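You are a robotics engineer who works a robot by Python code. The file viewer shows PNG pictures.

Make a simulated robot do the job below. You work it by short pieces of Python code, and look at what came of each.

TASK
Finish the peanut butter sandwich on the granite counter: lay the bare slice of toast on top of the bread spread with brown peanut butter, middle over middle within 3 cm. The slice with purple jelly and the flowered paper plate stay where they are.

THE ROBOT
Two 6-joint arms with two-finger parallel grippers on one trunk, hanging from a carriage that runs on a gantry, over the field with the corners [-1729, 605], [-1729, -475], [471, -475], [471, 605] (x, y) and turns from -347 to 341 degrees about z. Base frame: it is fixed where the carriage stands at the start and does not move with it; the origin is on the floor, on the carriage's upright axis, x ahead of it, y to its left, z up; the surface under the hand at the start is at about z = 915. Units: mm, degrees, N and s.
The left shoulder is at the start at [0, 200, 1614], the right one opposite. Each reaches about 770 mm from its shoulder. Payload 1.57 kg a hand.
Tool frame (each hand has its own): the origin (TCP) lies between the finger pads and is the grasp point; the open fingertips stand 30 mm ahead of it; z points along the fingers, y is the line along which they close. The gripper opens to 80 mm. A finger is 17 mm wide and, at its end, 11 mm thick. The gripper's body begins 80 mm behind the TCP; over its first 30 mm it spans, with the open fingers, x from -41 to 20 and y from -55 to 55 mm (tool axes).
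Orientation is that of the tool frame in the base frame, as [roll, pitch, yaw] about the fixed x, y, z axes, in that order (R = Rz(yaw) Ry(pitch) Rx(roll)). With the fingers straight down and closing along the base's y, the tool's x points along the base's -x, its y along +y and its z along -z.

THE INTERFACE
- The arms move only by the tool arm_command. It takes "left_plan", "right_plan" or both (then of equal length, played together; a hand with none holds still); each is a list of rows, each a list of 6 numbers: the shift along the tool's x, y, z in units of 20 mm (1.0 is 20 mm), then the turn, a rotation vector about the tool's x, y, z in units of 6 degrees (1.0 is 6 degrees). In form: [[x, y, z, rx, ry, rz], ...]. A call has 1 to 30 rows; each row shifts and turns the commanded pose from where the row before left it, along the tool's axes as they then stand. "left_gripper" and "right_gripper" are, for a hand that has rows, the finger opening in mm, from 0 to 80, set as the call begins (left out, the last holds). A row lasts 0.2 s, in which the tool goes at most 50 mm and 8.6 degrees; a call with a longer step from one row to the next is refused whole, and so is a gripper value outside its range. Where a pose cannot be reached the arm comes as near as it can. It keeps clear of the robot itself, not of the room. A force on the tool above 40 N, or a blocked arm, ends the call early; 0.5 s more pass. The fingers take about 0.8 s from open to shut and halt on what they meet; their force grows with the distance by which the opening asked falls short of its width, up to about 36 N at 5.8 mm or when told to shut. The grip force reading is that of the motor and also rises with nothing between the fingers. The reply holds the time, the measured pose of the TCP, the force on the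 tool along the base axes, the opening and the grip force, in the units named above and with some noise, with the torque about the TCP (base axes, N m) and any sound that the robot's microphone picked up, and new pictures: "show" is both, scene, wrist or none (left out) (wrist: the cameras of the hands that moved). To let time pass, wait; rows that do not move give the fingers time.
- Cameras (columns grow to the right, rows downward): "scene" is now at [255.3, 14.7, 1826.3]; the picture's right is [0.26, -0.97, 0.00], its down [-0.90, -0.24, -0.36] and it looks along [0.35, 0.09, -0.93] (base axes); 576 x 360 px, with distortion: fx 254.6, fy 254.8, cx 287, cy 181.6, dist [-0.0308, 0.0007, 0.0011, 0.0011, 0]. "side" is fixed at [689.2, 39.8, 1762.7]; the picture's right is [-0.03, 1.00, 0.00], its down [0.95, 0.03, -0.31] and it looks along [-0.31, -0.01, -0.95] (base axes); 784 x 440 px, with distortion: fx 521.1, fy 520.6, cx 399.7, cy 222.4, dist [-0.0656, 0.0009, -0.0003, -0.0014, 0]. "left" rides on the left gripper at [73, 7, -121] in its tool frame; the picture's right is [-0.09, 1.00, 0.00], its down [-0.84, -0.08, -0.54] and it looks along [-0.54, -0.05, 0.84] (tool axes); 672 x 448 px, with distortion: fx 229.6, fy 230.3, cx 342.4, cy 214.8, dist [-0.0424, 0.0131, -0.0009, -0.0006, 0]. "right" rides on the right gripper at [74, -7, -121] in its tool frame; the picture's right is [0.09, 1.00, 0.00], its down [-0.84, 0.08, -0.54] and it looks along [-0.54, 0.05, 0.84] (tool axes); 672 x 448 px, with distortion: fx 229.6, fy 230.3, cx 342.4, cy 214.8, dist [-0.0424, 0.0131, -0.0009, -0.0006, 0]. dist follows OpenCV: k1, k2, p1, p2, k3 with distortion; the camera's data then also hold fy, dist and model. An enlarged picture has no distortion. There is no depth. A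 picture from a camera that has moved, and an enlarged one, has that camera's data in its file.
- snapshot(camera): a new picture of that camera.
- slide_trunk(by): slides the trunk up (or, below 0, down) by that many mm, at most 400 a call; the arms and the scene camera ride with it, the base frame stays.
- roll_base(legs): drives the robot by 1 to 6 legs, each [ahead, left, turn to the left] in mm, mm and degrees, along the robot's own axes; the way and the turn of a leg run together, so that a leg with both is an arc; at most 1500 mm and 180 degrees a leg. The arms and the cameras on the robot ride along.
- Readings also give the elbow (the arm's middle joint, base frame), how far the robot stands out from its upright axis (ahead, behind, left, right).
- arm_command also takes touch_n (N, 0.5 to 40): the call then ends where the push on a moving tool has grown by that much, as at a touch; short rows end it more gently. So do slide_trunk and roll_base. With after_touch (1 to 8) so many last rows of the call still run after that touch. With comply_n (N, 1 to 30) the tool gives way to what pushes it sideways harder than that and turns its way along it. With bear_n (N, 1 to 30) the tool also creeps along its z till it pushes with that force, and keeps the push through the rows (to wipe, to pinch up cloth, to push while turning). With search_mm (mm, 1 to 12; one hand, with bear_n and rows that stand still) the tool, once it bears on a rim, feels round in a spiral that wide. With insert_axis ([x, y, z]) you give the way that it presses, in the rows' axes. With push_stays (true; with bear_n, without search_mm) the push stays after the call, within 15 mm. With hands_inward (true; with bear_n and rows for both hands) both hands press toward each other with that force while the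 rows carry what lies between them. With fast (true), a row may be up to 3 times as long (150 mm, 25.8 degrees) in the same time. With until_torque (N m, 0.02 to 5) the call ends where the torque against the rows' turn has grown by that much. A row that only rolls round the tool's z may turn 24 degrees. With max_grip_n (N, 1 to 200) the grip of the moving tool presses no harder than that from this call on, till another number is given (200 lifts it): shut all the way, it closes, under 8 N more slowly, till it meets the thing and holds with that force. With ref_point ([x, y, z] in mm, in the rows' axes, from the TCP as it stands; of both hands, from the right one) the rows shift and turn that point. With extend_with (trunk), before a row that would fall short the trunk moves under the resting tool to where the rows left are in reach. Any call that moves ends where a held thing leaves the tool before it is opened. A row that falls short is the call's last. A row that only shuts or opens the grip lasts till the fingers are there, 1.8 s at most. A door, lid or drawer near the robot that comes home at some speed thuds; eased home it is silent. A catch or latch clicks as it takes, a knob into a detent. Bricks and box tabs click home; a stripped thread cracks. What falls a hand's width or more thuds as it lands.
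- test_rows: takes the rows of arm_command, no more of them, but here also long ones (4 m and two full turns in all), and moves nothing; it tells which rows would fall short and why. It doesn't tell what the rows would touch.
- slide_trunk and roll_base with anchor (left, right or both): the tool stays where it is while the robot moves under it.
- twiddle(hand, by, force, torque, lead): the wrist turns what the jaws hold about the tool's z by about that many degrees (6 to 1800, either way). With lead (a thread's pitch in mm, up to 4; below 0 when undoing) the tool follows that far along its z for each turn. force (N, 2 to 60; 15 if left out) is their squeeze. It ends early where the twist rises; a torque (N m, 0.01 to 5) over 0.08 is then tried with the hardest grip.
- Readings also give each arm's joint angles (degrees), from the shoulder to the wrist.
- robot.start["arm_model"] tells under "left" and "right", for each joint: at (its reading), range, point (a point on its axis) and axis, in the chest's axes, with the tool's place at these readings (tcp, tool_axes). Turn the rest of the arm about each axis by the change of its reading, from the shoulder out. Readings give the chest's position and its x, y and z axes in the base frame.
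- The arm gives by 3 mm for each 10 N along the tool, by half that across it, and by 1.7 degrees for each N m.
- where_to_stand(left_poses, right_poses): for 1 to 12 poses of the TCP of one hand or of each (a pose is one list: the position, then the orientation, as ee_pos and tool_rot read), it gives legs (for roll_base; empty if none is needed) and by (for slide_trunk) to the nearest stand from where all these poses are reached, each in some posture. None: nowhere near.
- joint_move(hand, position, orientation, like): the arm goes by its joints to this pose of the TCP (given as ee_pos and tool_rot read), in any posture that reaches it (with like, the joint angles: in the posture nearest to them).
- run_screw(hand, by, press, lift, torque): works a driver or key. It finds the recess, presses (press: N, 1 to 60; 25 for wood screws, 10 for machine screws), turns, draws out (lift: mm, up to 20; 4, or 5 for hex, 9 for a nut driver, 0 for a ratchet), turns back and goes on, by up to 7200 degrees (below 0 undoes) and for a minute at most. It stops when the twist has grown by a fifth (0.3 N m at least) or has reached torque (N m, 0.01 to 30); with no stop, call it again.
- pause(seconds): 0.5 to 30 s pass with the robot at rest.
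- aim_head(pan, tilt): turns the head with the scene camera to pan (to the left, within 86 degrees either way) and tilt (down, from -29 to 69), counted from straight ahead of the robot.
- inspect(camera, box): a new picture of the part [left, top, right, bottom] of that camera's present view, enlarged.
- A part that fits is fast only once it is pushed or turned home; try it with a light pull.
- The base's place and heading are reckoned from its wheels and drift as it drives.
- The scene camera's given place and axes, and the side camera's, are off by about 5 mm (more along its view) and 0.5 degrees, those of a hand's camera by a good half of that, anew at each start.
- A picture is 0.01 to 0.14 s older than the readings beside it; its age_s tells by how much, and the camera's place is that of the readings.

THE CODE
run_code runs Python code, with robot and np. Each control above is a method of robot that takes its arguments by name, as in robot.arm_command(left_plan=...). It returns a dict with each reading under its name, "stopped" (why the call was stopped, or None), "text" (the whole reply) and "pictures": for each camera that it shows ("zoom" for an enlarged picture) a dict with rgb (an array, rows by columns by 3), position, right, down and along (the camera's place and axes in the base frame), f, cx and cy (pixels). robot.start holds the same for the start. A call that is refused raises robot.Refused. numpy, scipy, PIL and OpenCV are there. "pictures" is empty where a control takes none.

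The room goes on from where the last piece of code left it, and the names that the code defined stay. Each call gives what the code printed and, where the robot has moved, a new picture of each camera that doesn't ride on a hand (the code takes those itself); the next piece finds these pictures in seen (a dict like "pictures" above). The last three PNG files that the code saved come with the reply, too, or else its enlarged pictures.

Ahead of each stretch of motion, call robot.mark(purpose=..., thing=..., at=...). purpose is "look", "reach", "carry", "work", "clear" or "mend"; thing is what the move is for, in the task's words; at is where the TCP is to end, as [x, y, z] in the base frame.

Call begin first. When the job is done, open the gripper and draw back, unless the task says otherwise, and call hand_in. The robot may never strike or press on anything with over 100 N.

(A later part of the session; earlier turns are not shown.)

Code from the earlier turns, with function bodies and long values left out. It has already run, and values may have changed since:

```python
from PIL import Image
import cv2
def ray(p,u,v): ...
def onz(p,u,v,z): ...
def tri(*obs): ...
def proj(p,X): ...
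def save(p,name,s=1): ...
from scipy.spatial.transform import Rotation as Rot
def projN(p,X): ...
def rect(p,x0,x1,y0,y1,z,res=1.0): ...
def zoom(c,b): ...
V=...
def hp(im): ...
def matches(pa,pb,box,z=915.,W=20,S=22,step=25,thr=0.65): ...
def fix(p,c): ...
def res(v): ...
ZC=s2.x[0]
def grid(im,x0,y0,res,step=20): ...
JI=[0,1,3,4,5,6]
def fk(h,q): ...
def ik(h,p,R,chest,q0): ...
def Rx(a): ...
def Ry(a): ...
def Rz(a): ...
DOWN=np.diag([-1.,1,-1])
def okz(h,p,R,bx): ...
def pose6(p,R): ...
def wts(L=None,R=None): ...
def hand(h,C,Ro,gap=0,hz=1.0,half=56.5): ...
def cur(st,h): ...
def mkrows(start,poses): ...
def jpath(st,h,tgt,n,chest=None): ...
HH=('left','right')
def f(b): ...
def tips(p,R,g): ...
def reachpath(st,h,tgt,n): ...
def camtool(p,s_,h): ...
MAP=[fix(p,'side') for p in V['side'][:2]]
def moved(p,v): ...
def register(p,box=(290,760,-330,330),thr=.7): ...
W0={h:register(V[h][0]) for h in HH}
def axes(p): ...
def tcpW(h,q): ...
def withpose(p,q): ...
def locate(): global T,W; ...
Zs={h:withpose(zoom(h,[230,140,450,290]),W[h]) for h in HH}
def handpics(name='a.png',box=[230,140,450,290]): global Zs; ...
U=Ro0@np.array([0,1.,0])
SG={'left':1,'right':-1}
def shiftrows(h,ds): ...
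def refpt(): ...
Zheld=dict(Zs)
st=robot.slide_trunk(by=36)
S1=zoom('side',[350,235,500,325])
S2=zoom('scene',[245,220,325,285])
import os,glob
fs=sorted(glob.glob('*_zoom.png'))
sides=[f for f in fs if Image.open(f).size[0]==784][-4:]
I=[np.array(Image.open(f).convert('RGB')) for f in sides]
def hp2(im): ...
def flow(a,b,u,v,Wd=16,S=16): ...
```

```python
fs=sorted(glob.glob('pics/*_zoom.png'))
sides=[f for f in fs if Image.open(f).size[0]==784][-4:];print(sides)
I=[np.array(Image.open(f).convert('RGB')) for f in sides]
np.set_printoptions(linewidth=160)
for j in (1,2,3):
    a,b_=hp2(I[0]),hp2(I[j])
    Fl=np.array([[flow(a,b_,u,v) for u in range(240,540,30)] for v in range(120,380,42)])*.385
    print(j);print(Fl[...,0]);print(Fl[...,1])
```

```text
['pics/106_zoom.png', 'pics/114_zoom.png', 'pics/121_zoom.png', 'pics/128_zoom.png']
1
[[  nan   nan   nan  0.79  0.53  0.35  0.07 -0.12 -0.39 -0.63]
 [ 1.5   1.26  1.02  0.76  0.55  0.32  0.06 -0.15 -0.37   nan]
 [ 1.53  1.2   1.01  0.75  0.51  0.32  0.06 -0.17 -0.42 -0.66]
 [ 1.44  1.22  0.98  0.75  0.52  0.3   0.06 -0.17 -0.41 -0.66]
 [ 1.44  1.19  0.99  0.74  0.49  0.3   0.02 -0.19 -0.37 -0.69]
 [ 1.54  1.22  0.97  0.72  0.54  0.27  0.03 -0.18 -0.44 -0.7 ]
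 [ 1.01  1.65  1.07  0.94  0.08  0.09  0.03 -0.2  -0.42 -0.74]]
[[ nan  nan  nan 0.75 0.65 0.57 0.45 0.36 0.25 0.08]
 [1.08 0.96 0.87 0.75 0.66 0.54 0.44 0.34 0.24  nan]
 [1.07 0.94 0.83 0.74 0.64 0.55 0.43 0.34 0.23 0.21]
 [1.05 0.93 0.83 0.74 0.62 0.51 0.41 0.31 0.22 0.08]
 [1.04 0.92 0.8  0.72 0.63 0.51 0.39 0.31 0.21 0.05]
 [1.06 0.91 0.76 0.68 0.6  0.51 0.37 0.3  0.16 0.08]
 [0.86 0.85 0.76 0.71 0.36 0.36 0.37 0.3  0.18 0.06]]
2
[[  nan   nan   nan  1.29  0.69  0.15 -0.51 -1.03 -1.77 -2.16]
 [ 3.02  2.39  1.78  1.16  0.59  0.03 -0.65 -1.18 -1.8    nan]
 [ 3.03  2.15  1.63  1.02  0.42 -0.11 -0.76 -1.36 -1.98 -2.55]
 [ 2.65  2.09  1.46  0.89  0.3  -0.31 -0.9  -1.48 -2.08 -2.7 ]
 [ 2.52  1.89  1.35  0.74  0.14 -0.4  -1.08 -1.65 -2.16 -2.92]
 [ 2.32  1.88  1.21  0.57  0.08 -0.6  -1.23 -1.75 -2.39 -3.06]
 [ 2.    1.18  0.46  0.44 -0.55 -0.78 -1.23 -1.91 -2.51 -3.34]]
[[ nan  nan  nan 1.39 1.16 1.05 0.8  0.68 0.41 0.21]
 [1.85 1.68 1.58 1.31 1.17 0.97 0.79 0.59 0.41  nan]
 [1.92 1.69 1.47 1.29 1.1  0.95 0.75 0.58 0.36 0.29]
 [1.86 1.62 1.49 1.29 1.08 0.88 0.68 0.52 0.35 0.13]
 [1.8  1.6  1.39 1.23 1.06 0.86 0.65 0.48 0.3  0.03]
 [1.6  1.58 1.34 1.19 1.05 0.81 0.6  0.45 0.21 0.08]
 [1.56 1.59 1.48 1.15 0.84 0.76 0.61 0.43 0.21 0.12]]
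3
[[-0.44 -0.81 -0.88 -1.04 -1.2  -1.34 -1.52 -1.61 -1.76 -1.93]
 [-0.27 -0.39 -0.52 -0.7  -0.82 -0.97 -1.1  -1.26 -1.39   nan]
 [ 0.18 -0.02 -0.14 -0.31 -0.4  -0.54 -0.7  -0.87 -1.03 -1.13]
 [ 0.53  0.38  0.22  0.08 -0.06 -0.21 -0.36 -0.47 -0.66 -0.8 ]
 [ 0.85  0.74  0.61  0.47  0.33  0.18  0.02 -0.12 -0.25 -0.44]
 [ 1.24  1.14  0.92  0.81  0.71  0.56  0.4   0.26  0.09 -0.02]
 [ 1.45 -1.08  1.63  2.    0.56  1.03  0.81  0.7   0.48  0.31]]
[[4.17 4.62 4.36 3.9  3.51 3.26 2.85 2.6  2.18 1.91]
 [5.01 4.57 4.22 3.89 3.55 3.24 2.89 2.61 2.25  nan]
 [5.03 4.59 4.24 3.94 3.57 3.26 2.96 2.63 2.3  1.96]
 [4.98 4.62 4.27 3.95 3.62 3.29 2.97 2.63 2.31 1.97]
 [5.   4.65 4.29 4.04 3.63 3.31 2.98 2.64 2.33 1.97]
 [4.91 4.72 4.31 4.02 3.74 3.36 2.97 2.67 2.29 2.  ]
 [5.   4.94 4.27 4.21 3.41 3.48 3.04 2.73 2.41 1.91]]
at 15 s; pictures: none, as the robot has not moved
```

```python
TH,PIT=2.,1.5
TC=np.array([523.7,75.5,ZC]);Ro0=Rz(-11.0);U=Ro0@np.array([0,1.,0]);Fw=Ro0@np.array([1.,0,0])
def chestW(h):
    q=np.array(st[h+'_joint angles'])[JI];return T[h][0]-fk(h,q)[0],q
best=None
for hz in range(40,66,2):
    r=[ik(h,*hand(h,TC,Ro0,g,hz),*chestW(h)) for g in (-2,6) for h in HH]
    print(hz,[(round(q[2],1),round(q[4],1),round(e,1)) for q,e in [(a.tolist(),float(b)) for a,b in r]])
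```

```text
40 [(14.4, -45.9, 4.9), (14.4, -44.8, 6.3), (14.4, -45.9, 4.7), (14.4, -45.0, 3.7)]
42 [(14.4, -46.3, 3.7), (14.4, -45.2, 5.1), (14.4, -46.3, 3.4), (14.4, -45.4, 2.4)]
44 [(14.4, -46.7, 2.4), (14.4, -45.6, 3.8), (14.4, -46.7, 2.2), (14.4, -45.8, 1.2)]
46 [(14.4, -47.1, 1.2), (14.4, -46.0, 2.6), (14.4, -47.1, 1.0), (16.6, -47.4, 0.0)]
48 [(16.0, -48.4, 0.0), (14.4, -46.4, 1.3), (18.4, -49.8, 0.0), (23.3, -51.3, 0.0)]
50 [(23.1, -52.5, 0.0), (14.4, -46.8, 0.1), (23.9, -53.0, 0.0), (26.8, -53.4, 0.0)]
52 [(26.7, -54.7, 0.0), (22.7, -51.6, 0.0), (27.2, -55.0, 0.0), (29.3, -55.0, 0.1)]
54 [(26.7, -55.0, 1.2), (26.3, -53.8, 0.0), (26.7, -55.0, 1.5), (28.8, -55.0, 1.7)]
56 [(26.1, -55.0, 2.7), (28.1, -55.0, 0.5), (26.0, -55.0, 3.0), (28.2, -55.0, 3.2)]
58 [(25.5, -55.0, 4.2), (27.5, -55.0, 2.0), (25.4, -55.0, 4.5), (27.6, -55.0, 4.8)]
60 [(24.8, -55.0, 5.7), (26.9, -55.0, 3.5), (24.7, -55.0, 5.9), (27.0, -55.0, 6.3)]
62 [(24.0, -55.0, 7.1), (26.2, -55.0, 5.0), (23.9, -55.0, 7.4), (26.3, -55.0, 7.8)]
64 [(23.2, -55.0, 8.5), (25.5, -55.0, 6.5), (23.1, -55.0, 8.8), (25.5, -55.0, 9.3)]
at 15 s; pictures: none, as the robot has not moved
```

```python
TH,PIT=2.5,2.8
Ro0=Rz(-11.5);U=Ro0@np.array([0,1.,0]);Fw=Ro0@np.array([1.,0,0])
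sc=[]
for hz in np.arange(40,54,.5):
    r=[ik(h,*hand(h,TC,Ro0,g,hz),*chestW(h)) for g in (-2,6) for h in HH]
    m=min(min((q[2]-20)/2,q[4]+55)-10*e for q,e in r);sc.append((m,hz,[(round(float(q[2]),1),round(float(q[4]),1)) for q,e in r]))
m,HZ,inf=max(sc);print(m,HZ,inf);assert m>0.5
def line(a,b,n):
    rv=Rot.from_matrix(b[1]@a[1].T).as_rotvec();out=[]
    for t in np.arange(1,n+1)/n:
        u=.5*t+.5*(3*t*t-2*t**3);out.append((a[0]+(b[0]-a[0])*u,Rot.from_rotvec(rv*u).as_matrix()@a[1]))
    return out
pl={h+'_plan':mkrows(T[h],line(T[h],hand(h,TC,Ro0,6,HZ),4)) for h in HH}
t=robot.test_rows(**pl)['text'];print(t);assert 'every row' in t
robot.mark(purpose='mend',thing='bare slice of toast',at=[float(v) for v in hand('right',TC,Ro0,6,0)[0]])
st=robot.arm_command(**pl);print(st['text'])
locate()
for h in HH:print(np.array(pose6(*hand(h,TC,Ro0,6,HZ))))
S1=zoom('side',[350,235,500,325]);save(S1,'b.png')
def strain(S):
    a,b_=hp2(I[0]),hp2(S['rgb']);X=[];Y=[]
    for v in range(140,340,25):
        for u in range(280,500,25):
            f_=flow(a,b_,u,v,S=20)
            if np.isfinite(f_[0]):X.append([u-375,v-230,1]);Y.append(f_)
    A=np.linalg.lstsq(np.array(X),np.array(Y),rcond=None)[0];print('strain % y,x',A[0,0]*100,A[1,1]*100,'yaw',np.degrees(A[1,0]-A[0,1])/2,'shift y,x',A[2]*.385)
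strain(S1)
```

```text
1.6512121778553928 46.5 [(25.7, -52.1), (23.3, -49.8), (26.1, -52.3), (29.9, -53.1)]
every row is in reach
time: 15.9
left_ee_pos: [541.7, 146.8, 995.0]
left_tool_rot: [177.3, 2.4, 78.2]
left_wrist_force: [-0.3, 0.4, -0.4]
left_ft_torque: [0.01, 0.04, -0.02]
left_finger_gap: 28.6
left_gripper_force: 0.2
left_joint angles: [-13.2, 29.8, 0.0, 24.5, 3.0, -51.5, -90.7]
left_elbow: [368.1, 195.8, 1381.7]
right_ee_pos: [511.0, 3.3, 992.7]
right_tool_rot: [-177.1, 2.6, -101.8]
right_wrist_force: [-0.3, -0.7, -0.5]
right_ft_torque: [-0.02, 0.01, -0.03]
right_finger_gap: 28.1
right_gripper_force: 0.0
right_joint angles: [-26.7, 26.2, 0.0, 31.5, 0.3, -53.7, -51.3]
right_elbow: [337.5, -87.9, 1373.8]
left joints allow a turn about the tool's z of: [80.0, -260.0]
right joints allow a turn about the tool's z of: [220.0, -120.0]
trunk travel left (down, up): [-629.0, 7.0]
robot x, y, heading: [195.2, 36.3, 0.3]
stands out: [391.0, 94.0, 275.0, 284.0]
chest position: [191.4, 37.8, 1630.0]
chest axes: [[1.0, 0.0059, 0.0], [-0.0059, 1.0, -0.0001], [0.0, 0.0001, 1.0]]
head pan, tilt: [14.9, 68.8]
 n 622 med 0.09 corr [-5.86 -1.24 -3.91 -0.3  -0.12 -0.08]
 n 392 med 0.05 corr [-1.44  7.21  0.5   0.1   0.05 -0.03]
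left [537.09 146.09 994.21 177.07   2.44  78.13] low tip 45.97
right [ 508.02    3.28  994.85 -177.15    2.64 -101.69] low tip 46.62
[536.7  146.64 994.7  177.2    2.5   78.38]
[ 507.87    4.94  994.7  -177.2     2.5  -101.38]
strain % y,x 0.039848580226922864 0.21843451532839175 yaw 1.4965577350940107 shift y,x [-0.33  3.44]
at 16 s; pictures: scene, side, b.png
```

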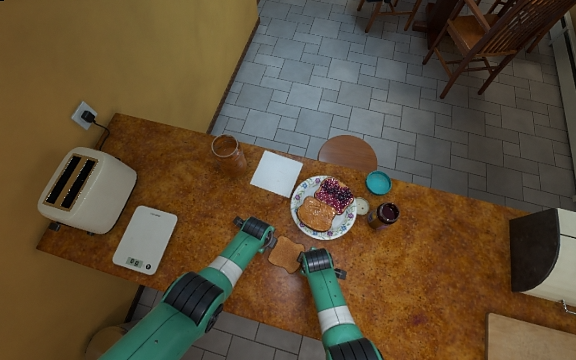

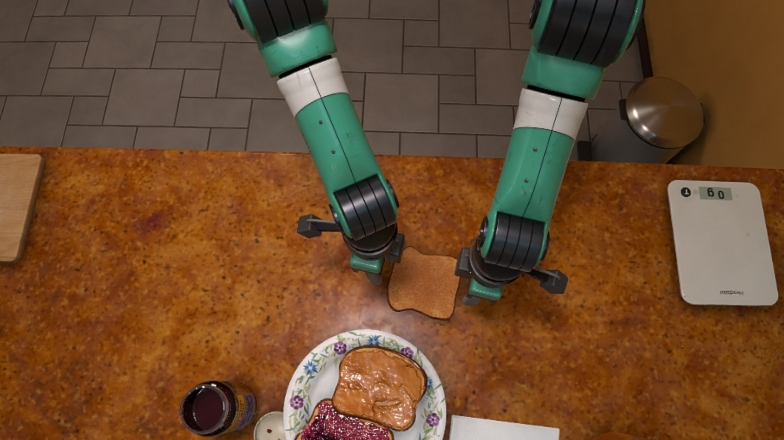

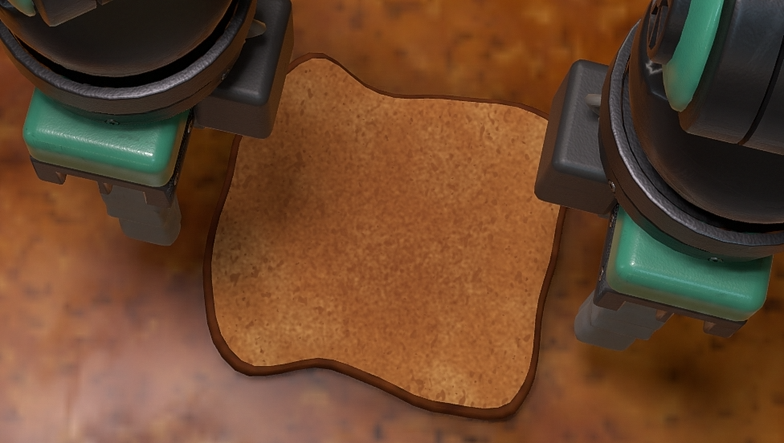

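```python
robot.mark(purpose='mend',thing='bare slice of toast',at=[float(v) for v in hand('right',TC,Ro0,6,0)[0]])
st=robot.slide_trunk(by=-46.3);print(st['text'])
locate();handpics();S1=zoom('side',[350,235,500,325]);save(S1,'b.png');strain(S1)
```

```text
time: 17.1
left_ee_pos: [539.8, 146.7, 947.7]
left_tool_rot: [177.3, 2.4, 78.2]
left_wrist_force: [-0.7, -0.1, 0.4]
left_ft_torque: [0.02, -0.03, -0.02]
left_finger_gap: 28.6
left_gripper_force: 0.0
left_joint angles: [-13.2, 30.4, 0.0, 22.9, 3.0, -50.5, -90.8]
left_elbow: [369.0, 195.6, 1340.0]
right_ee_pos: [512.7, 3.0, 947.3]
right_tool_rot: [-177.1, 2.6, -101.8]
right_wrist_force: [-0.5, 0.2, 1.6]
right_ft_torque: [-0.03, -0.01, -0.02]
right_finger_gap: 28.1
right_gripper_force: 0.0
right_joint angles: [-26.7, 26.5, 0.0, 30.7, 0.2, -53.3, -51.3]
right_elbow: [338.1, -86.0, 1328.1]
trunk travel left (down, up): [-583.0, 53.0]
robot x, y, heading: [195.3, 36.3, 0.3]
stands out: [392.0, 94.0, 275.0, 284.0]
chest position: [192.5, 36.2, 1583.7]
chest axes: [[1.0, 0.0059, 0.0], [-0.0059, 1.0, 0.0], [0.0, 0.0, 1.0]]
head pan, tilt: [14.9, 68.8]
 n 449 med 0.11 corr [-7.61 -2.39 -5.58 -0.05 -0.16 -0.04]
 n 259 med 0.06 corr [-0.52  6.81 -0.71  0.05 -0.04  0.01]
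left [536.57 146.32 947.8  177.12   2.4   78.14] low tip -0.42
right [ 508.51    2.66  949.07 -177.12    2.58 -101.7 ] low tip 0.83
strain % y,x 0.038462578295729424 0.2333488382254778 yaw 1.4917782148010774 shift y,x [-0.33  3.44]
at 17 s; pictures: scene, side, a.png, b.png
```

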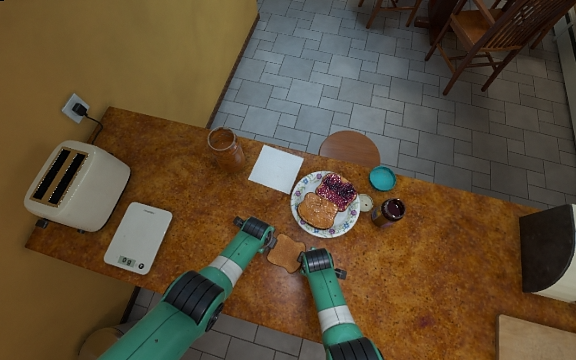

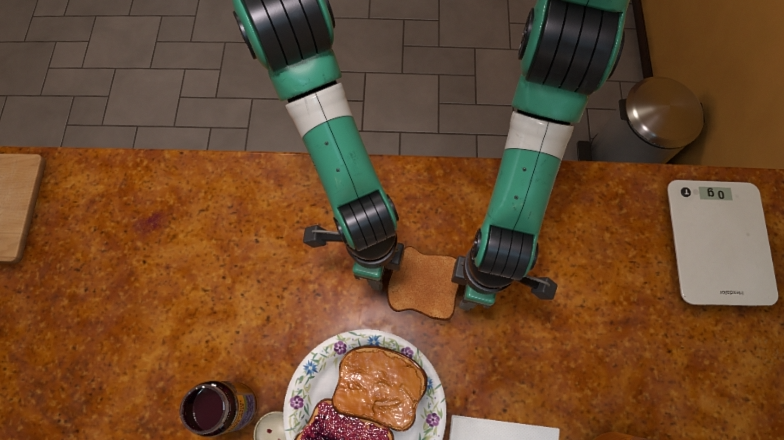

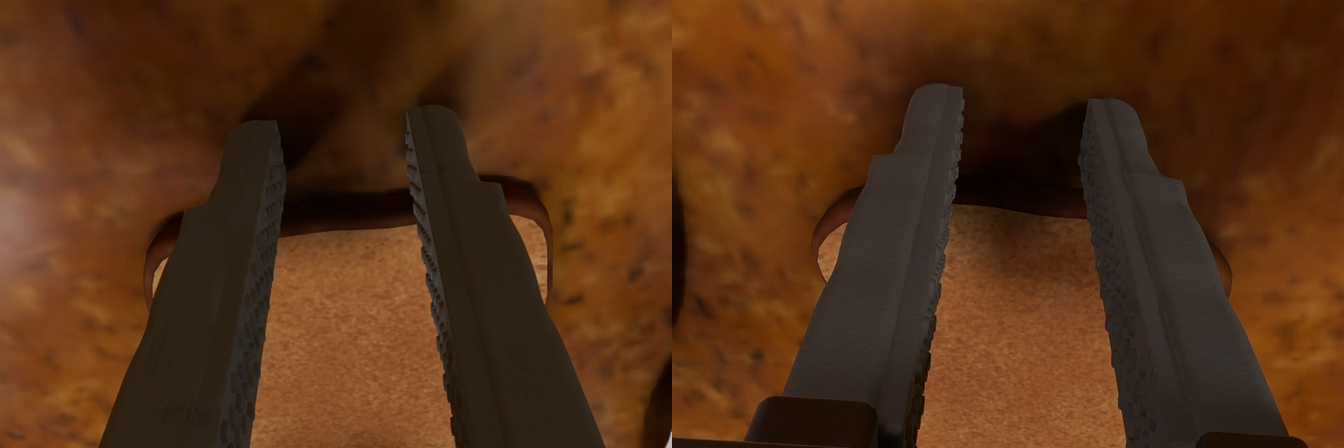

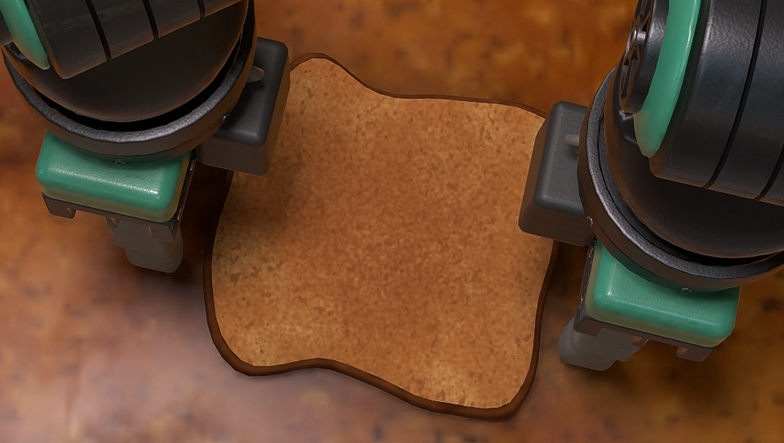

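```python
fr=np.array([.2,.3,.25,.15,.1,0,0,0,0]);fz=np.array([.7,.3,0,0,0,0,0,0,0])
pl={}
for h,d,dz in (('left',7.9,-.2),('right',10.3,.6)):
    pl[h+'_plan']=shiftrows(h,[-SG[h]*U*d*a+np.array([0,0,dz*b_]) for a,b_ in zip(fr,fz)])
t=robot.test_rows(**pl)['text'];print(t);assert 'every row' in t
robot.mark(purpose='mend',thing='bare slice of toast',at=[float(v) for v in hand('right',TC,Ro0,-2,0)[0]])
st=robot.arm_command(**pl);print(st['text'])
locate();print('sep',(T['left'][0]-T['right'][0])@U)
handpics();S1=zoom('side',[350,235,500,325]);save(S1,'b.png');strain(S1);Zheld=dict(Zs);Theld=dict(T)
```

```text
every row is in reach
time: 19.0
left_ee_pos: [538.4, 140.8, 946.9]
left_tool_rot: [177.2, 2.3, 78.2]
left_wrist_force: [0.1, 0.5, -0.7]
left_mean force: [0.33, 1.88, -0.11]
left_ft_torque: [0.02, 0.01, 0.02]
left_finger_gap: 28.6
left_gripper_force: 0.0
left_joint angles: [-14.4, 30.1, 0.0, 23.6, 2.8, -50.9, -89.4]
left_elbow: [366.1, 193.8, 1341.1]
right_ee_pos: [513.4, 11.6, 947.4]
right_tool_rot: [-177.1, 2.5, -101.7]
right_wrist_force: [0.3, -0.9, -0.3]
right_mean force: [-0.27, -2.0, 0.03]
right_ft_torque: [-0.02, 0.01, -0.04]
right_finger_gap: 28.1
right_gripper_force: 0.0
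right_joint angles: [-28.1, 29.7, 0.0, 24.7, 0.0, -50.6, -49.8]
right_elbow: [352.9, -77.8, 1336.5]
left joints allow a turn about the tool's z of: [80.0, -260.0]
right joints allow a turn about the tool's z of: [220.0, -120.0]
trunk travel left (down, up): [-583.0, 53.0]
robot x, y, heading: [195.3, 36.3, 0.3]
stands out: [389.0, 94.0, 276.0, 285.0]
chest position: [191.8, 37.4, 1582.2]
chest axes: [[1.0, 0.0059, 0.0], [-0.0059, 1.0, 0.0], [0.0, 0.0, 1.0]]
head pan, tilt: [14.9, 68.8]
 n 436 med 0.1 corr [-5.87 -1.45 -5.78 -0.04 -0.06  0.03]
 n 258 med 0.06 corr [-1.72  7.29  1.01 -0.08 -0.09 -0.08]
left [534.83 139.22 947.28 177.12   2.31  78.21] low tip -0.93
right [ 510.11   12.72  949.56 -177.12    2.48 -101.75] low tip 1.33
sep 128.89089335983292
strain % y,x -2.7522948520537764 0.08715120774219764 yaw 0.7752477290602667 shift y,x [0.28 3.75]
at 19 s; pictures: scene, side, a.png, b.png
```

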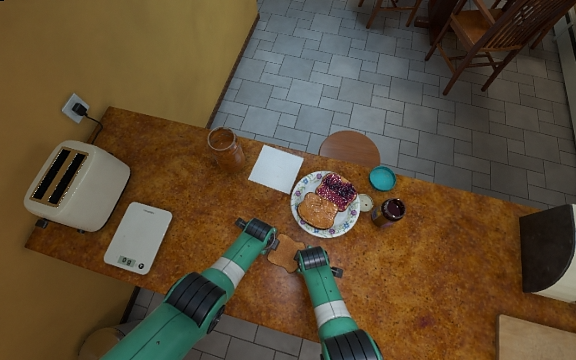

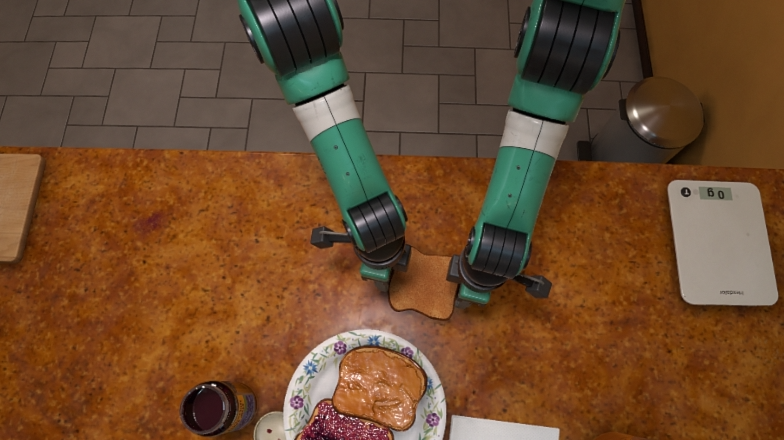

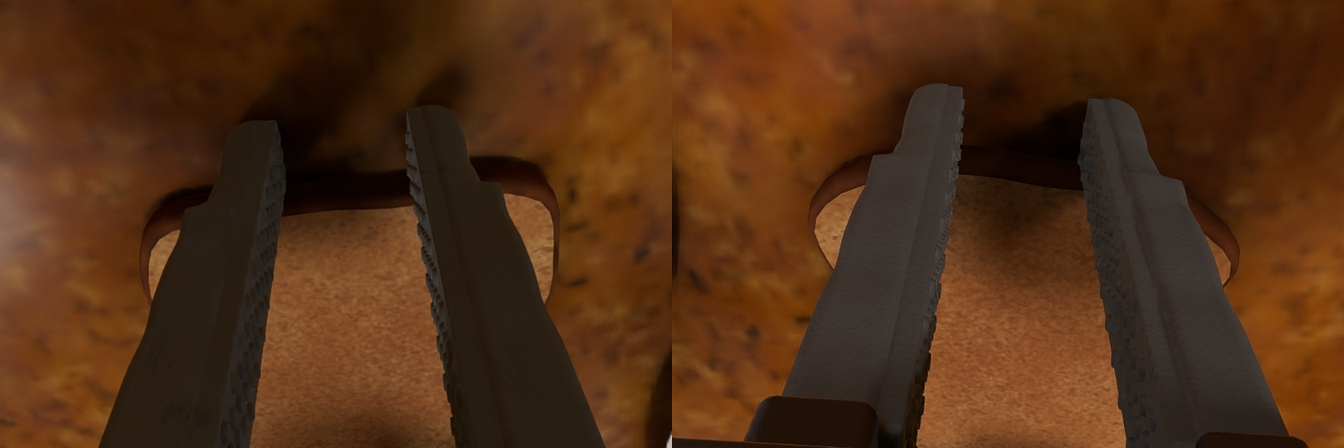

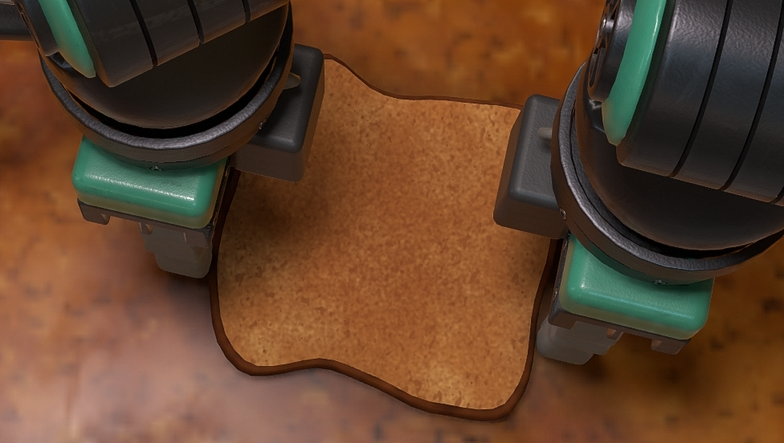

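```python
st=robot.pause(seconds=0.6);print({k:v for k,v in st.items() if 'force' in k or 'torque' in k})
S1=zoom('side',[350,235,500,325]);strain(S1);locate();print('sep',(T['left'][0]-T['right'][0])@U);save(S1,'b.png')
```

```text
{'left_wrist_force': [-0.1, 0.3, -0.2], 'left_mean force': [0.24, 0.57, 0.15], 'left_ft_torque': [0.01, 0.02, 0.0], 'left_gripper_force': 0.1, 'right_wrist_force': [-1.1, -0.6, 0.2], 'right_mean force': [0.08, -0.7, -0.06], 'right_ft_torque': [-0.04, -0.02, -0.03], 'right_gripper_force': 0.1}
strain % y,x -2.870199495518958 0.07758017846560827 yaw 0.7878436780024496 shift y,x [0.34 3.8 ]
 n 436 med 0.1 corr [-5.77 -1.45 -5.77 -0.06 -0.05  0.03]
 n 260 med 0.06 corr [-1.58  7.34  1.1  -0.08 -0.11 -0.07]
left [534.98 139.09 947.38 177.1    2.38  78.17] low tip -0.84
right [ 510.29   12.9   949.64 -177.09    2.55 -101.71] low tip 1.39
sep 128.58047463467864
at 20 s; pictures: scene, side, b.png
```

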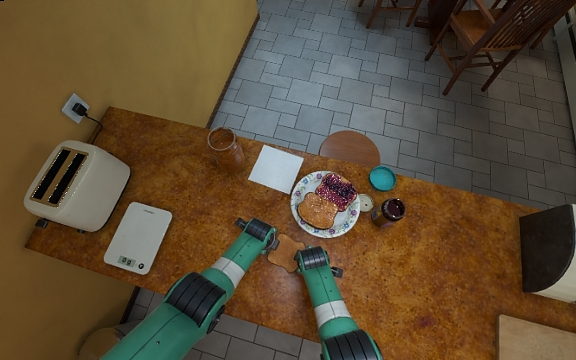

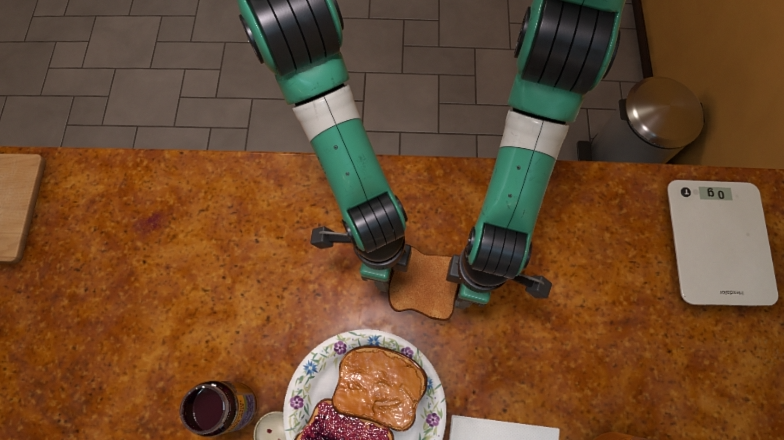

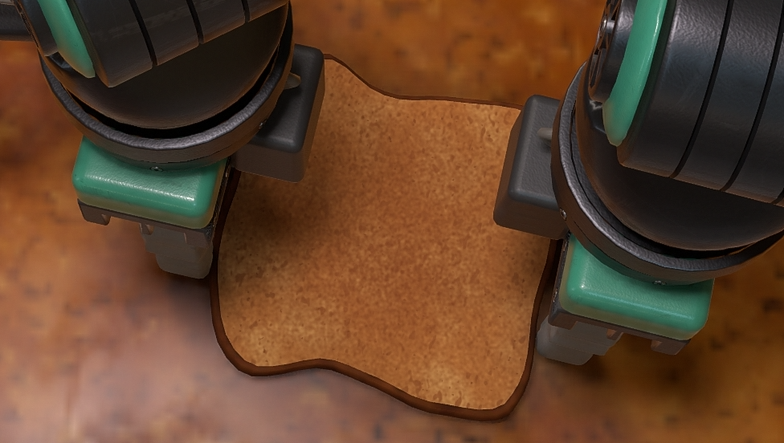

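```python
robot.mark(purpose='mend',thing='bare slice of toast',at=[float(v) for v in T['right'][0]+U*1.1])
st=robot.arm_command(**{h+'_plan':shiftrows(h,[-SG[h]*U*.55]*2) for h in HH})
print({k:v for k,v in st.items() if 'wrist_force' in k})
locate();print('sep',(T['left'][0]-T['right'][0])@U);handpics();Zheld=dict(Zs);Theld=dict(T);strain(zoom('side',[350,235,500,325]))
robot.mark(purpose='carry',thing='bare slice of toast',at=[float(v) for v in T['right'][0]+[0,0,38]])
st=robot.slide_trunk(by=38,touch_n=20);print(st['text'])
locate();print('sep',(T['left'][0]-T['right'][0])@U)
handpics();S1=zoom('side',[350,235,500,325]);save(S1,'b.png')
save(np.vstack([np.hstack([Z[h]['rgb'] for h in HH]) for Z in (Zheld,Zs)]),'a.png')
```

```text
{'left_wrist_force': [0.8, 2.5, -0.4], 'right_wrist_force': [-1.0, -2.2, 0.6]}
 n 427 med 0.1 corr [-5.85 -1.58 -5.23 -0.09 -0.12  0.  ]
 n 257 med 0.06 corr [-2.32  6.64  0.28 -0.04  0.02 -0.09]
left [534.32 138.03 947.14 177.15   2.25  78.2 ] low tip -1.05
right [ 509.79   13.47  949.26 -177.13    2.43 -101.75] low tip 1.04
sep 126.95084077043515
strain % y,x -4.4266942206405755 0.011363283977522398 yaw 0.6063662314935252 shift y,x [0.03 4.07]
time: 23.5
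left_ee_pos: [537.7, 140.0, 985.2]
left_tool_rot: [177.2, 2.4, 78.2]
left_wrist_force: [-0.1, -0.8, 0.2]
left_ft_torque: [0.0, 0.01, -0.02]
left_finger_gap: 28.6
left_gripper_force: 0.0
left_joint angles: [-14.6, 30.2, 0.0, 23.3, 2.9, -50.6, -89.3]
left_elbow: [365.5, 192.4, 1375.7]
right_ee_pos: [513.8, 13.5, 986.2]
right_tool_rot: [-177.0, 2.6, -101.8]
right_wrist_force: [-0.2, 0.4, 0.4]
right_ft_torque: [0.0, -0.01, 0.04]
right_finger_gap: 28.1
right_gripper_force: 0.0
right_joint angles: [-28.2, 30.4, 0.0, 23.1, 0.1, -49.6, -49.8]
right_elbow: [347.6, -72.1, 1378.1]
trunk travel left (down, up): [-621.0, 15.0]
robot x, y, heading: [195.3, 36.3, 0.3]
stands out: [389.0, 94.0, 277.0, 285.0]
chest position: [191.6, 37.6, 1623.2]
chest axes: [[1.0, 0.0059, 0.0], [-0.0059, 1.0, 0.0], [0.0, 0.0, 1.0]]
head pan, tilt: [14.9, 68.8]
 n 574 med 0.11 corr [-6.13 -1.9  -6.01 -0.11 -0.15 -0.07]
 n 378 med 0.05 corr [-2.78  6.81 -0.26 -0.04 -0.02 -0.05]
left [534.58 137.62 985.06 177.1    2.39  78.14] low tip 36.84
right [ 510.31   14.07  987.01 -177.16    2.57 -101.67] low tip 38.78
sep 125.9056087796017
at 24 s; pictures: scene, side, b.png, a.png
```

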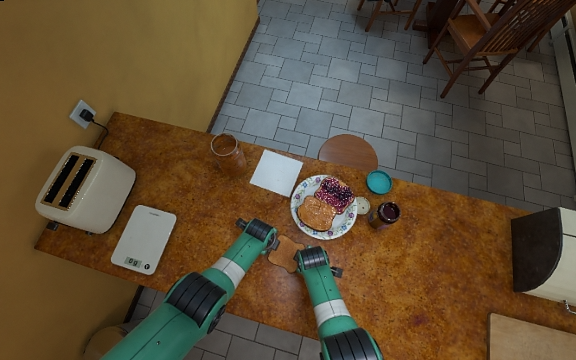

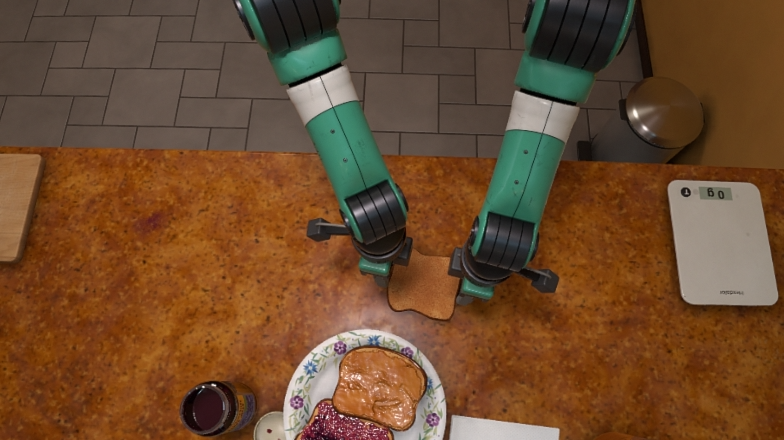

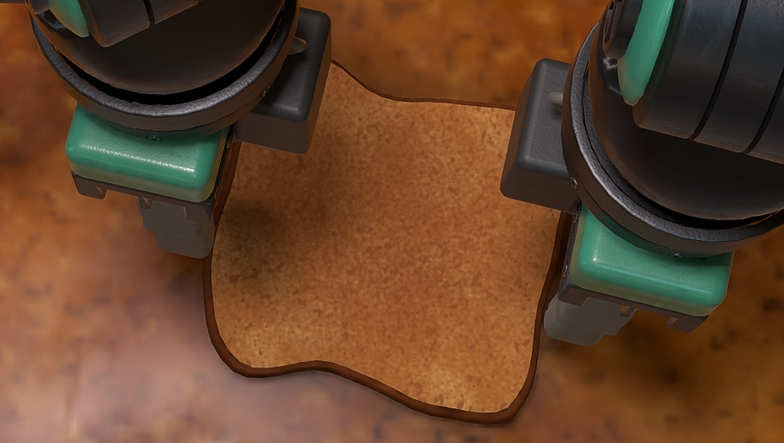

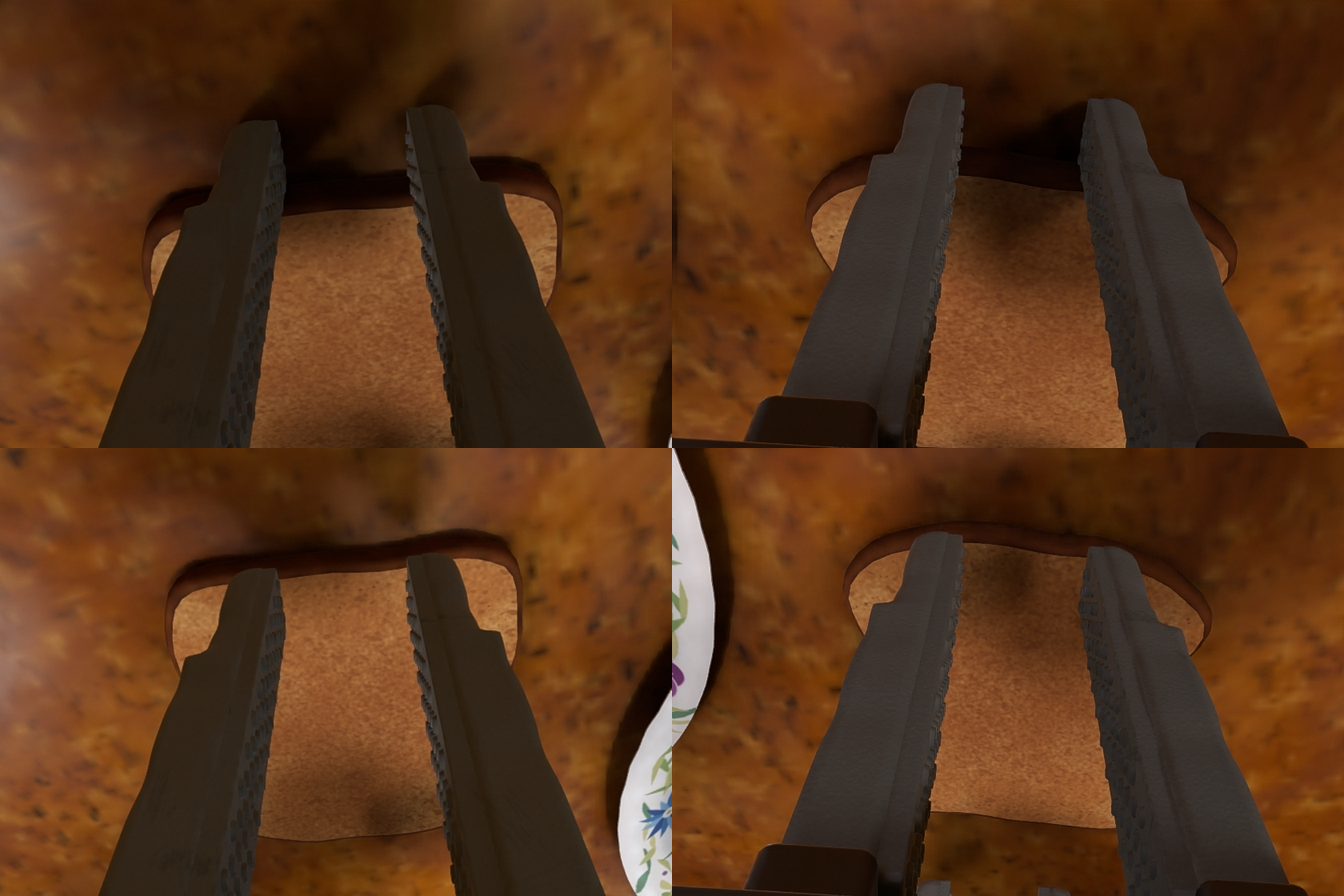

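```python
strain(S1)
ims=[grid(rect(p,270,320,y0,y0+150,ZC,.2),270,y0,.2,10) for p,y0 in [(MAP[1],0),(fix(V['scene'][1],'scene'),-120),(W0['right'],-150),(W0['left'],50)]]
save(np.vstack([np.hstack(ims[:2]),np.hstack(ims[2:])]),'a.png')
def gripR(beta,yaw):   # right hand: fingers ahead, beta below level, camera on the outer side
    return Rz(yaw)@Ry(-(90-beta))@Rz(90)@DOWN
def attip(tip,R):return np.array(tip,float)-30*R[:,2],R
for cz in (1290,1320):
  for yaw in (0,-6):
    ch=np.array([-28,37,cz]);q=np.array([-70,-10,100,70,70,-90.]);print(cz,yaw)
    for tip,be in [((200,-60,922),3),((235,75,922),3),((286,75,922),3),((300,75,975),3),((450,50,990),8),((640,12,980),15),((667,9,955),21),((620,9,965),28)]:
        q,e=ik('right',*attip(tip,gripR(be,yaw)),ch,q);print('  ',tip,q,round(e,1))
```

```text
strain % y,x 0.11041339386332137 0.310522669778468 yaw 0.7869269347164052 shift y,x [-0.27  4.62]
1290 0
   (200, -60, 922) [-104.51  -29.39  109.22   95.65  103.72 -168.77] 0.0
   (235, 75, 922) [ -88.05   -4.75   88.14   91.29   87.9  -172.  ] 8.4
   (286, 75, 922) [ -76.01   -3.36   86.55   89.67   75.96 -172.  ] 8.5
   (300, 75, 975) [ -72.44   -3.59   91.98   85.5    72.33 -172.  ] 33.8
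   (450, 50, 990) [ -43.42    8.82   81.04   85.26   43.72 -172.  ] 46.8
   (640, 12, 980) [ -23.32   48.48   27.51   87.79   24.38 -172.  ] 20.0
   (667, 9, 955) [ -20.4    60.05    7.67   89.62   18.61 -172.  ] 4.0
   (620, 9, 965) [ -24.27   62.98    2.     93.27   26.12 -172.  ] 38.5
1290 -6
   (200, -60, 922) [-101.02  -24.77  106.81   95.52  106.4  -170.79] 0.0
   (235, 75, 922) [ -87.93    0.44   82.91   92.31   93.83 -172.  ] 7.0
   (286, 75, 922) [ -77.1     1.79   81.2    90.85   83.09 -172.  ] 7.2
   (300, 75, 975) [ -74.05    2.17   85.79   86.3    80.6  -172.  ] 33.6
   (450, 50, 990) [ -47.07   13.79   75.09   86.52   54.28 -172.  ] 45.2
   (640, 12, 980) [ -25.97   52.57   21.59   90.6    32.34 -172.  ] 11.5
   (667, 9, 955) [ -22.6    60.33    7.78   92.76   25.09 -172.  ] 12.4
   (620, 9, 965) [ -26.54   63.65    2.     97.09   32.95 -172.  ] 29.1
1320 0
   (200, -60, 922) [-104.52  -27.31  100.44   97.24  102.97 -161.92] 0.0
   (235, 75, 922) [ -87.97   -3.61   81.94   92.53   87.41 -168.44] 0.0
   (286, 75, 922) [ -75.96   -2.24   80.46   90.1    75.65 -168.6 ] 0.0
   (300, 75, 975) [ -72.79   -3.05   88.47   87.63   72.88 -172.  ] 19.4
   (450, 50, 990) [ -43.59    8.96   77.77   86.49   43.94 -172.  ] 33.9
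   (640, 12, 980) [ -22.72   46.65   27.35   88.11   22.45 -172.  ] 6.0
   (667, 9, 955) [ -19.93   55.63   11.76   89.58   17.09 -172.  ] 16.4
   (620, 9, 965) [ -23.4    60.96    2.     93.05   23.45 -172.  ] 24.7
1320 -6
   (200, -60, 922) [-101.02  -22.88   98.01   97.5   105.62 -163.65] 0.0
   (235, 75, 922) [ -87.87    1.6    76.08   93.76   93.14 -167.47] 0.0
   (286, 75, 922) [ -77.04    2.95   74.45   91.42   82.56 -167.67] 0.0
   (300, 75, 975) [ -74.26    2.34   82.74   88.68   80.64 -172.  ] 18.6
   (450, 50, 990) [ -47.08   13.67   72.17   88.01   53.99 -172.  ] 31.9
   (640, 12, 980) [ -25.32   53.37   14.37   81.73   30.48 -161.47] 0.1
   (667, 9, 955) [ -22.06   56.23   11.33   92.78   23.31 -172.  ] 24.1
   (620, 9, 965) [ -25.67   61.58    2.     96.95   30.1  -172.  ] 15.8
at 24 s; pictures: a.png
```

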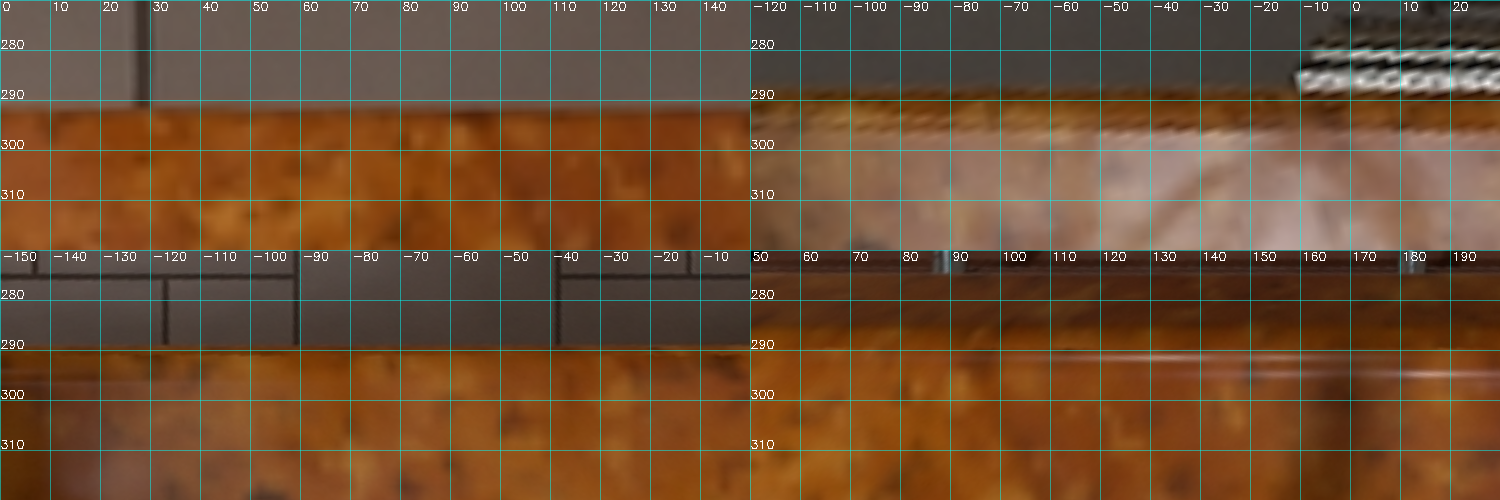

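```python
def gripR(beta,yaw):   # right hand: fingers ahead, beta below level, camera on its left
    return Rz(yaw)@Ry(-(90-beta))@Rz(-90)@DOWN
for cz in (1320,):
  for yaw in (0,):
    ch=np.array([28,37,cz]);q=np.array([-70,-10,100,70,70,0.]);print(cz,yaw)
    for tip,be in [((235,77,922),3),((286,77,922),3),((300,75,975),3),((450,50,990),8),((640,12,980),15),((667,9,955),21),((620,9,965),28),((560,9,1010),28)]:
        q,e=ik('right',*attip(tip,gripR(be,yaw)),ch,q);print('  ',tip,q,round(e,1))
COM=np.array([524.9,77.0])
Rp=Rz(-15)@Ry(-18)@DOWN
def pusher(x,y,hz):return np.array([x,y,ZC+hz])-Rp@np.array([8.5,0,30]),Rp
chL,qL=chestW('left');chR,qR=chestW('right');print(chL,chR)
for hz in (50,56,62,68):print(hz,ik('left',*pusher(587,78.6,hz),chL,[-25,25,30,0,-35,0]),ik('left',*pusher(522,78.6,hz),chL,[-25,15,45,0,-35,0]))
HZ=58
def qpath(h,qs,n,chest):
    from scipy.interpolate import PchipInterpolator
    f_=PchipInterpolator([a for a,_ in qs],np.array([b for _,b in qs],float));out=[]
    for t in np.arange(0,n+1)/n:
        u=.6*t+.4*(3*t*t-2*t**3);a,B=fk(h,f_(u));out.append((a+chest,B))
    return out
n=18
rp=qpath('right',[(0,qR),(1,[-18,-8,66,0,24,0])],n,chR)
lp=line(T['left'],pusher(587,78.6,HZ),n)
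print(np.array([a for a,_ in rp]).T)
pl={'left_plan':mkrows(T['left'],lp),'right_plan':mkrows(rp[0],rp[1:])}
print([max(np.linalg.norm(r[3:])*6 for r in v) for v in pl.values()])
print(robot.test_rows(**pl)['text'])
q=qL
for a in lp:
    q,e=ik('left',*a,chL,q);print(q,round(e,1))
```

```text
1320 0
   (235, 77, 922) [-101.23   -2.36   80.59   95.3   100.36   12.55] 0.0
   (286, 77, 922) [-89.18  -3.26  81.57  92.77  88.59  11.64] 0.0
   (300, 75, 975) [-85.8   -5.87  97.44  93.12  85.9   -1.79] 0.0
   (450, 50, 990) [-51.42   0.21  99.86 107.56  54.29 -18.57] 0.0
   (640, 12, 980) [-25.51  27.3   65.91 126.44  31.14 -33.74] 0.0
   (667, 9, 955) [-23.16  35.54  51.23 130.12  28.69 -35.14] 0.0
   (620, 9, 965) [-25.05  27.22  75.39 149.42  47.31 -55.78] 0.0
   (560, 9, 1010) [-29.2   18.95 100.19 151.25  63.6  -61.59] 0.0
[ 186.6    37.76 1621.36] [ 187.49   40.2  1622.56]
50 (array([-22.89,  34.94,  14.38,  -4.63, -31.2 ,  11.47]), np.float64(3.108540180002004)) (array([-27.72,  12.32,  55.22,  -5.09, -50.07,  15.4 ]), np.float64(9.968942437166001e-12))
56 (array([-22.91,  32.3 ,  21.68,  -4.13, -36.21,  10.87]), np.float64(2.984279490192421e-13)) (array([-27.72,  11.5 ,  58.09,  -4.95, -52.11,  15.17]), np.float64(0.0008765098088516358))
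62 (array([-22.91,  28.69,  30.9 ,  -3.66, -41.82,  10.27]), np.float64(6.0181585528801935e-12)) (array([-27.72,  10.76,  60.78,  -4.82, -54.05,  14.96]), np.float64(1.1718571004216928e-13))
68 (array([-22.91,  26.66,  36.56,  -3.43, -45.43,   9.94]), np.float64(0.0013335792780473248)) (array([-27.7 ,  10.06,  62.84,  -4.75, -55.  ,  14.81]), np.float64(2.1130447472519385))
[[ 510.31  516.46  523.52  531.23  539.31  547.45  555.31  562.58  568.95  574.17  578.02  580.38  581.23  580.6   578.66  575.64  571.86  567.69  563.54]
 [  14.07   14.56   14.95   15.1    14.92   14.28   13.09   11.28    8.79    5.62    1.8    -2.59   -7.45  -12.63  -17.96  -23.27  -28.37  -33.06  -37.17]
 [ 987.01  984.12  981.65  980.04  979.74  981.11  984.43  989.88  997.51 1007.26 1018.94 1032.27 1046.87 1062.28 1078.01 1093.53 1108.32 1121.87 1133.69]]
[np.float64(6.061700944809255), np.float64(6.466326425248694)]
every row is in reach
[-14.63  29.83  24.24   3.29 -50.66 -86.4 ] 0.0
[-14.7   29.63  24.85   3.74 -50.5  -83.12] 0.0
[-14.81  29.37  25.6    4.21 -50.3  -79.19] 0.0
[-14.98  29.07  26.45   4.65 -50.02 -74.65] 0.0
[-15.21  28.74  27.37   5.02 -49.67 -69.56] 0.0
[-15.52  28.39  28.3    5.29 -49.21 -63.97] 0.0
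[-15.91  28.06  29.18   5.41 -48.64 -57.93] 0.0
[-16.38  27.78  29.96   5.34 -47.96 -51.53] 0.0
[-16.94  27.56  30.59   5.08 -47.17 -44.82] 0.0
[-17.58  27.44  31.01   4.59 -46.29 -37.9 ] 0.0
[-18.27  27.44  31.19   3.89 -45.35 -30.86] 0.0
[-19.01  27.57  31.11   2.99 -44.35 -23.82] 0.0
[-19.77  27.84  30.75   1.93 -43.33 -16.9 ] 0.0
[-20.52  28.24  30.12   0.74 -42.31 -10.25] 0.0
[-21.23  28.76  29.23  -0.51 -41.31  -4.  ] 0.0
[-21.89  29.38  28.13  -1.75 -40.33   1.66] 0.0
[-22.45  30.05  26.89  -2.91 -39.41   6.59] 0.0
[-22.91  30.71  25.63  -3.92 -38.57  10.6 ] 0.0
at 24 s; pictures: scene, side
```

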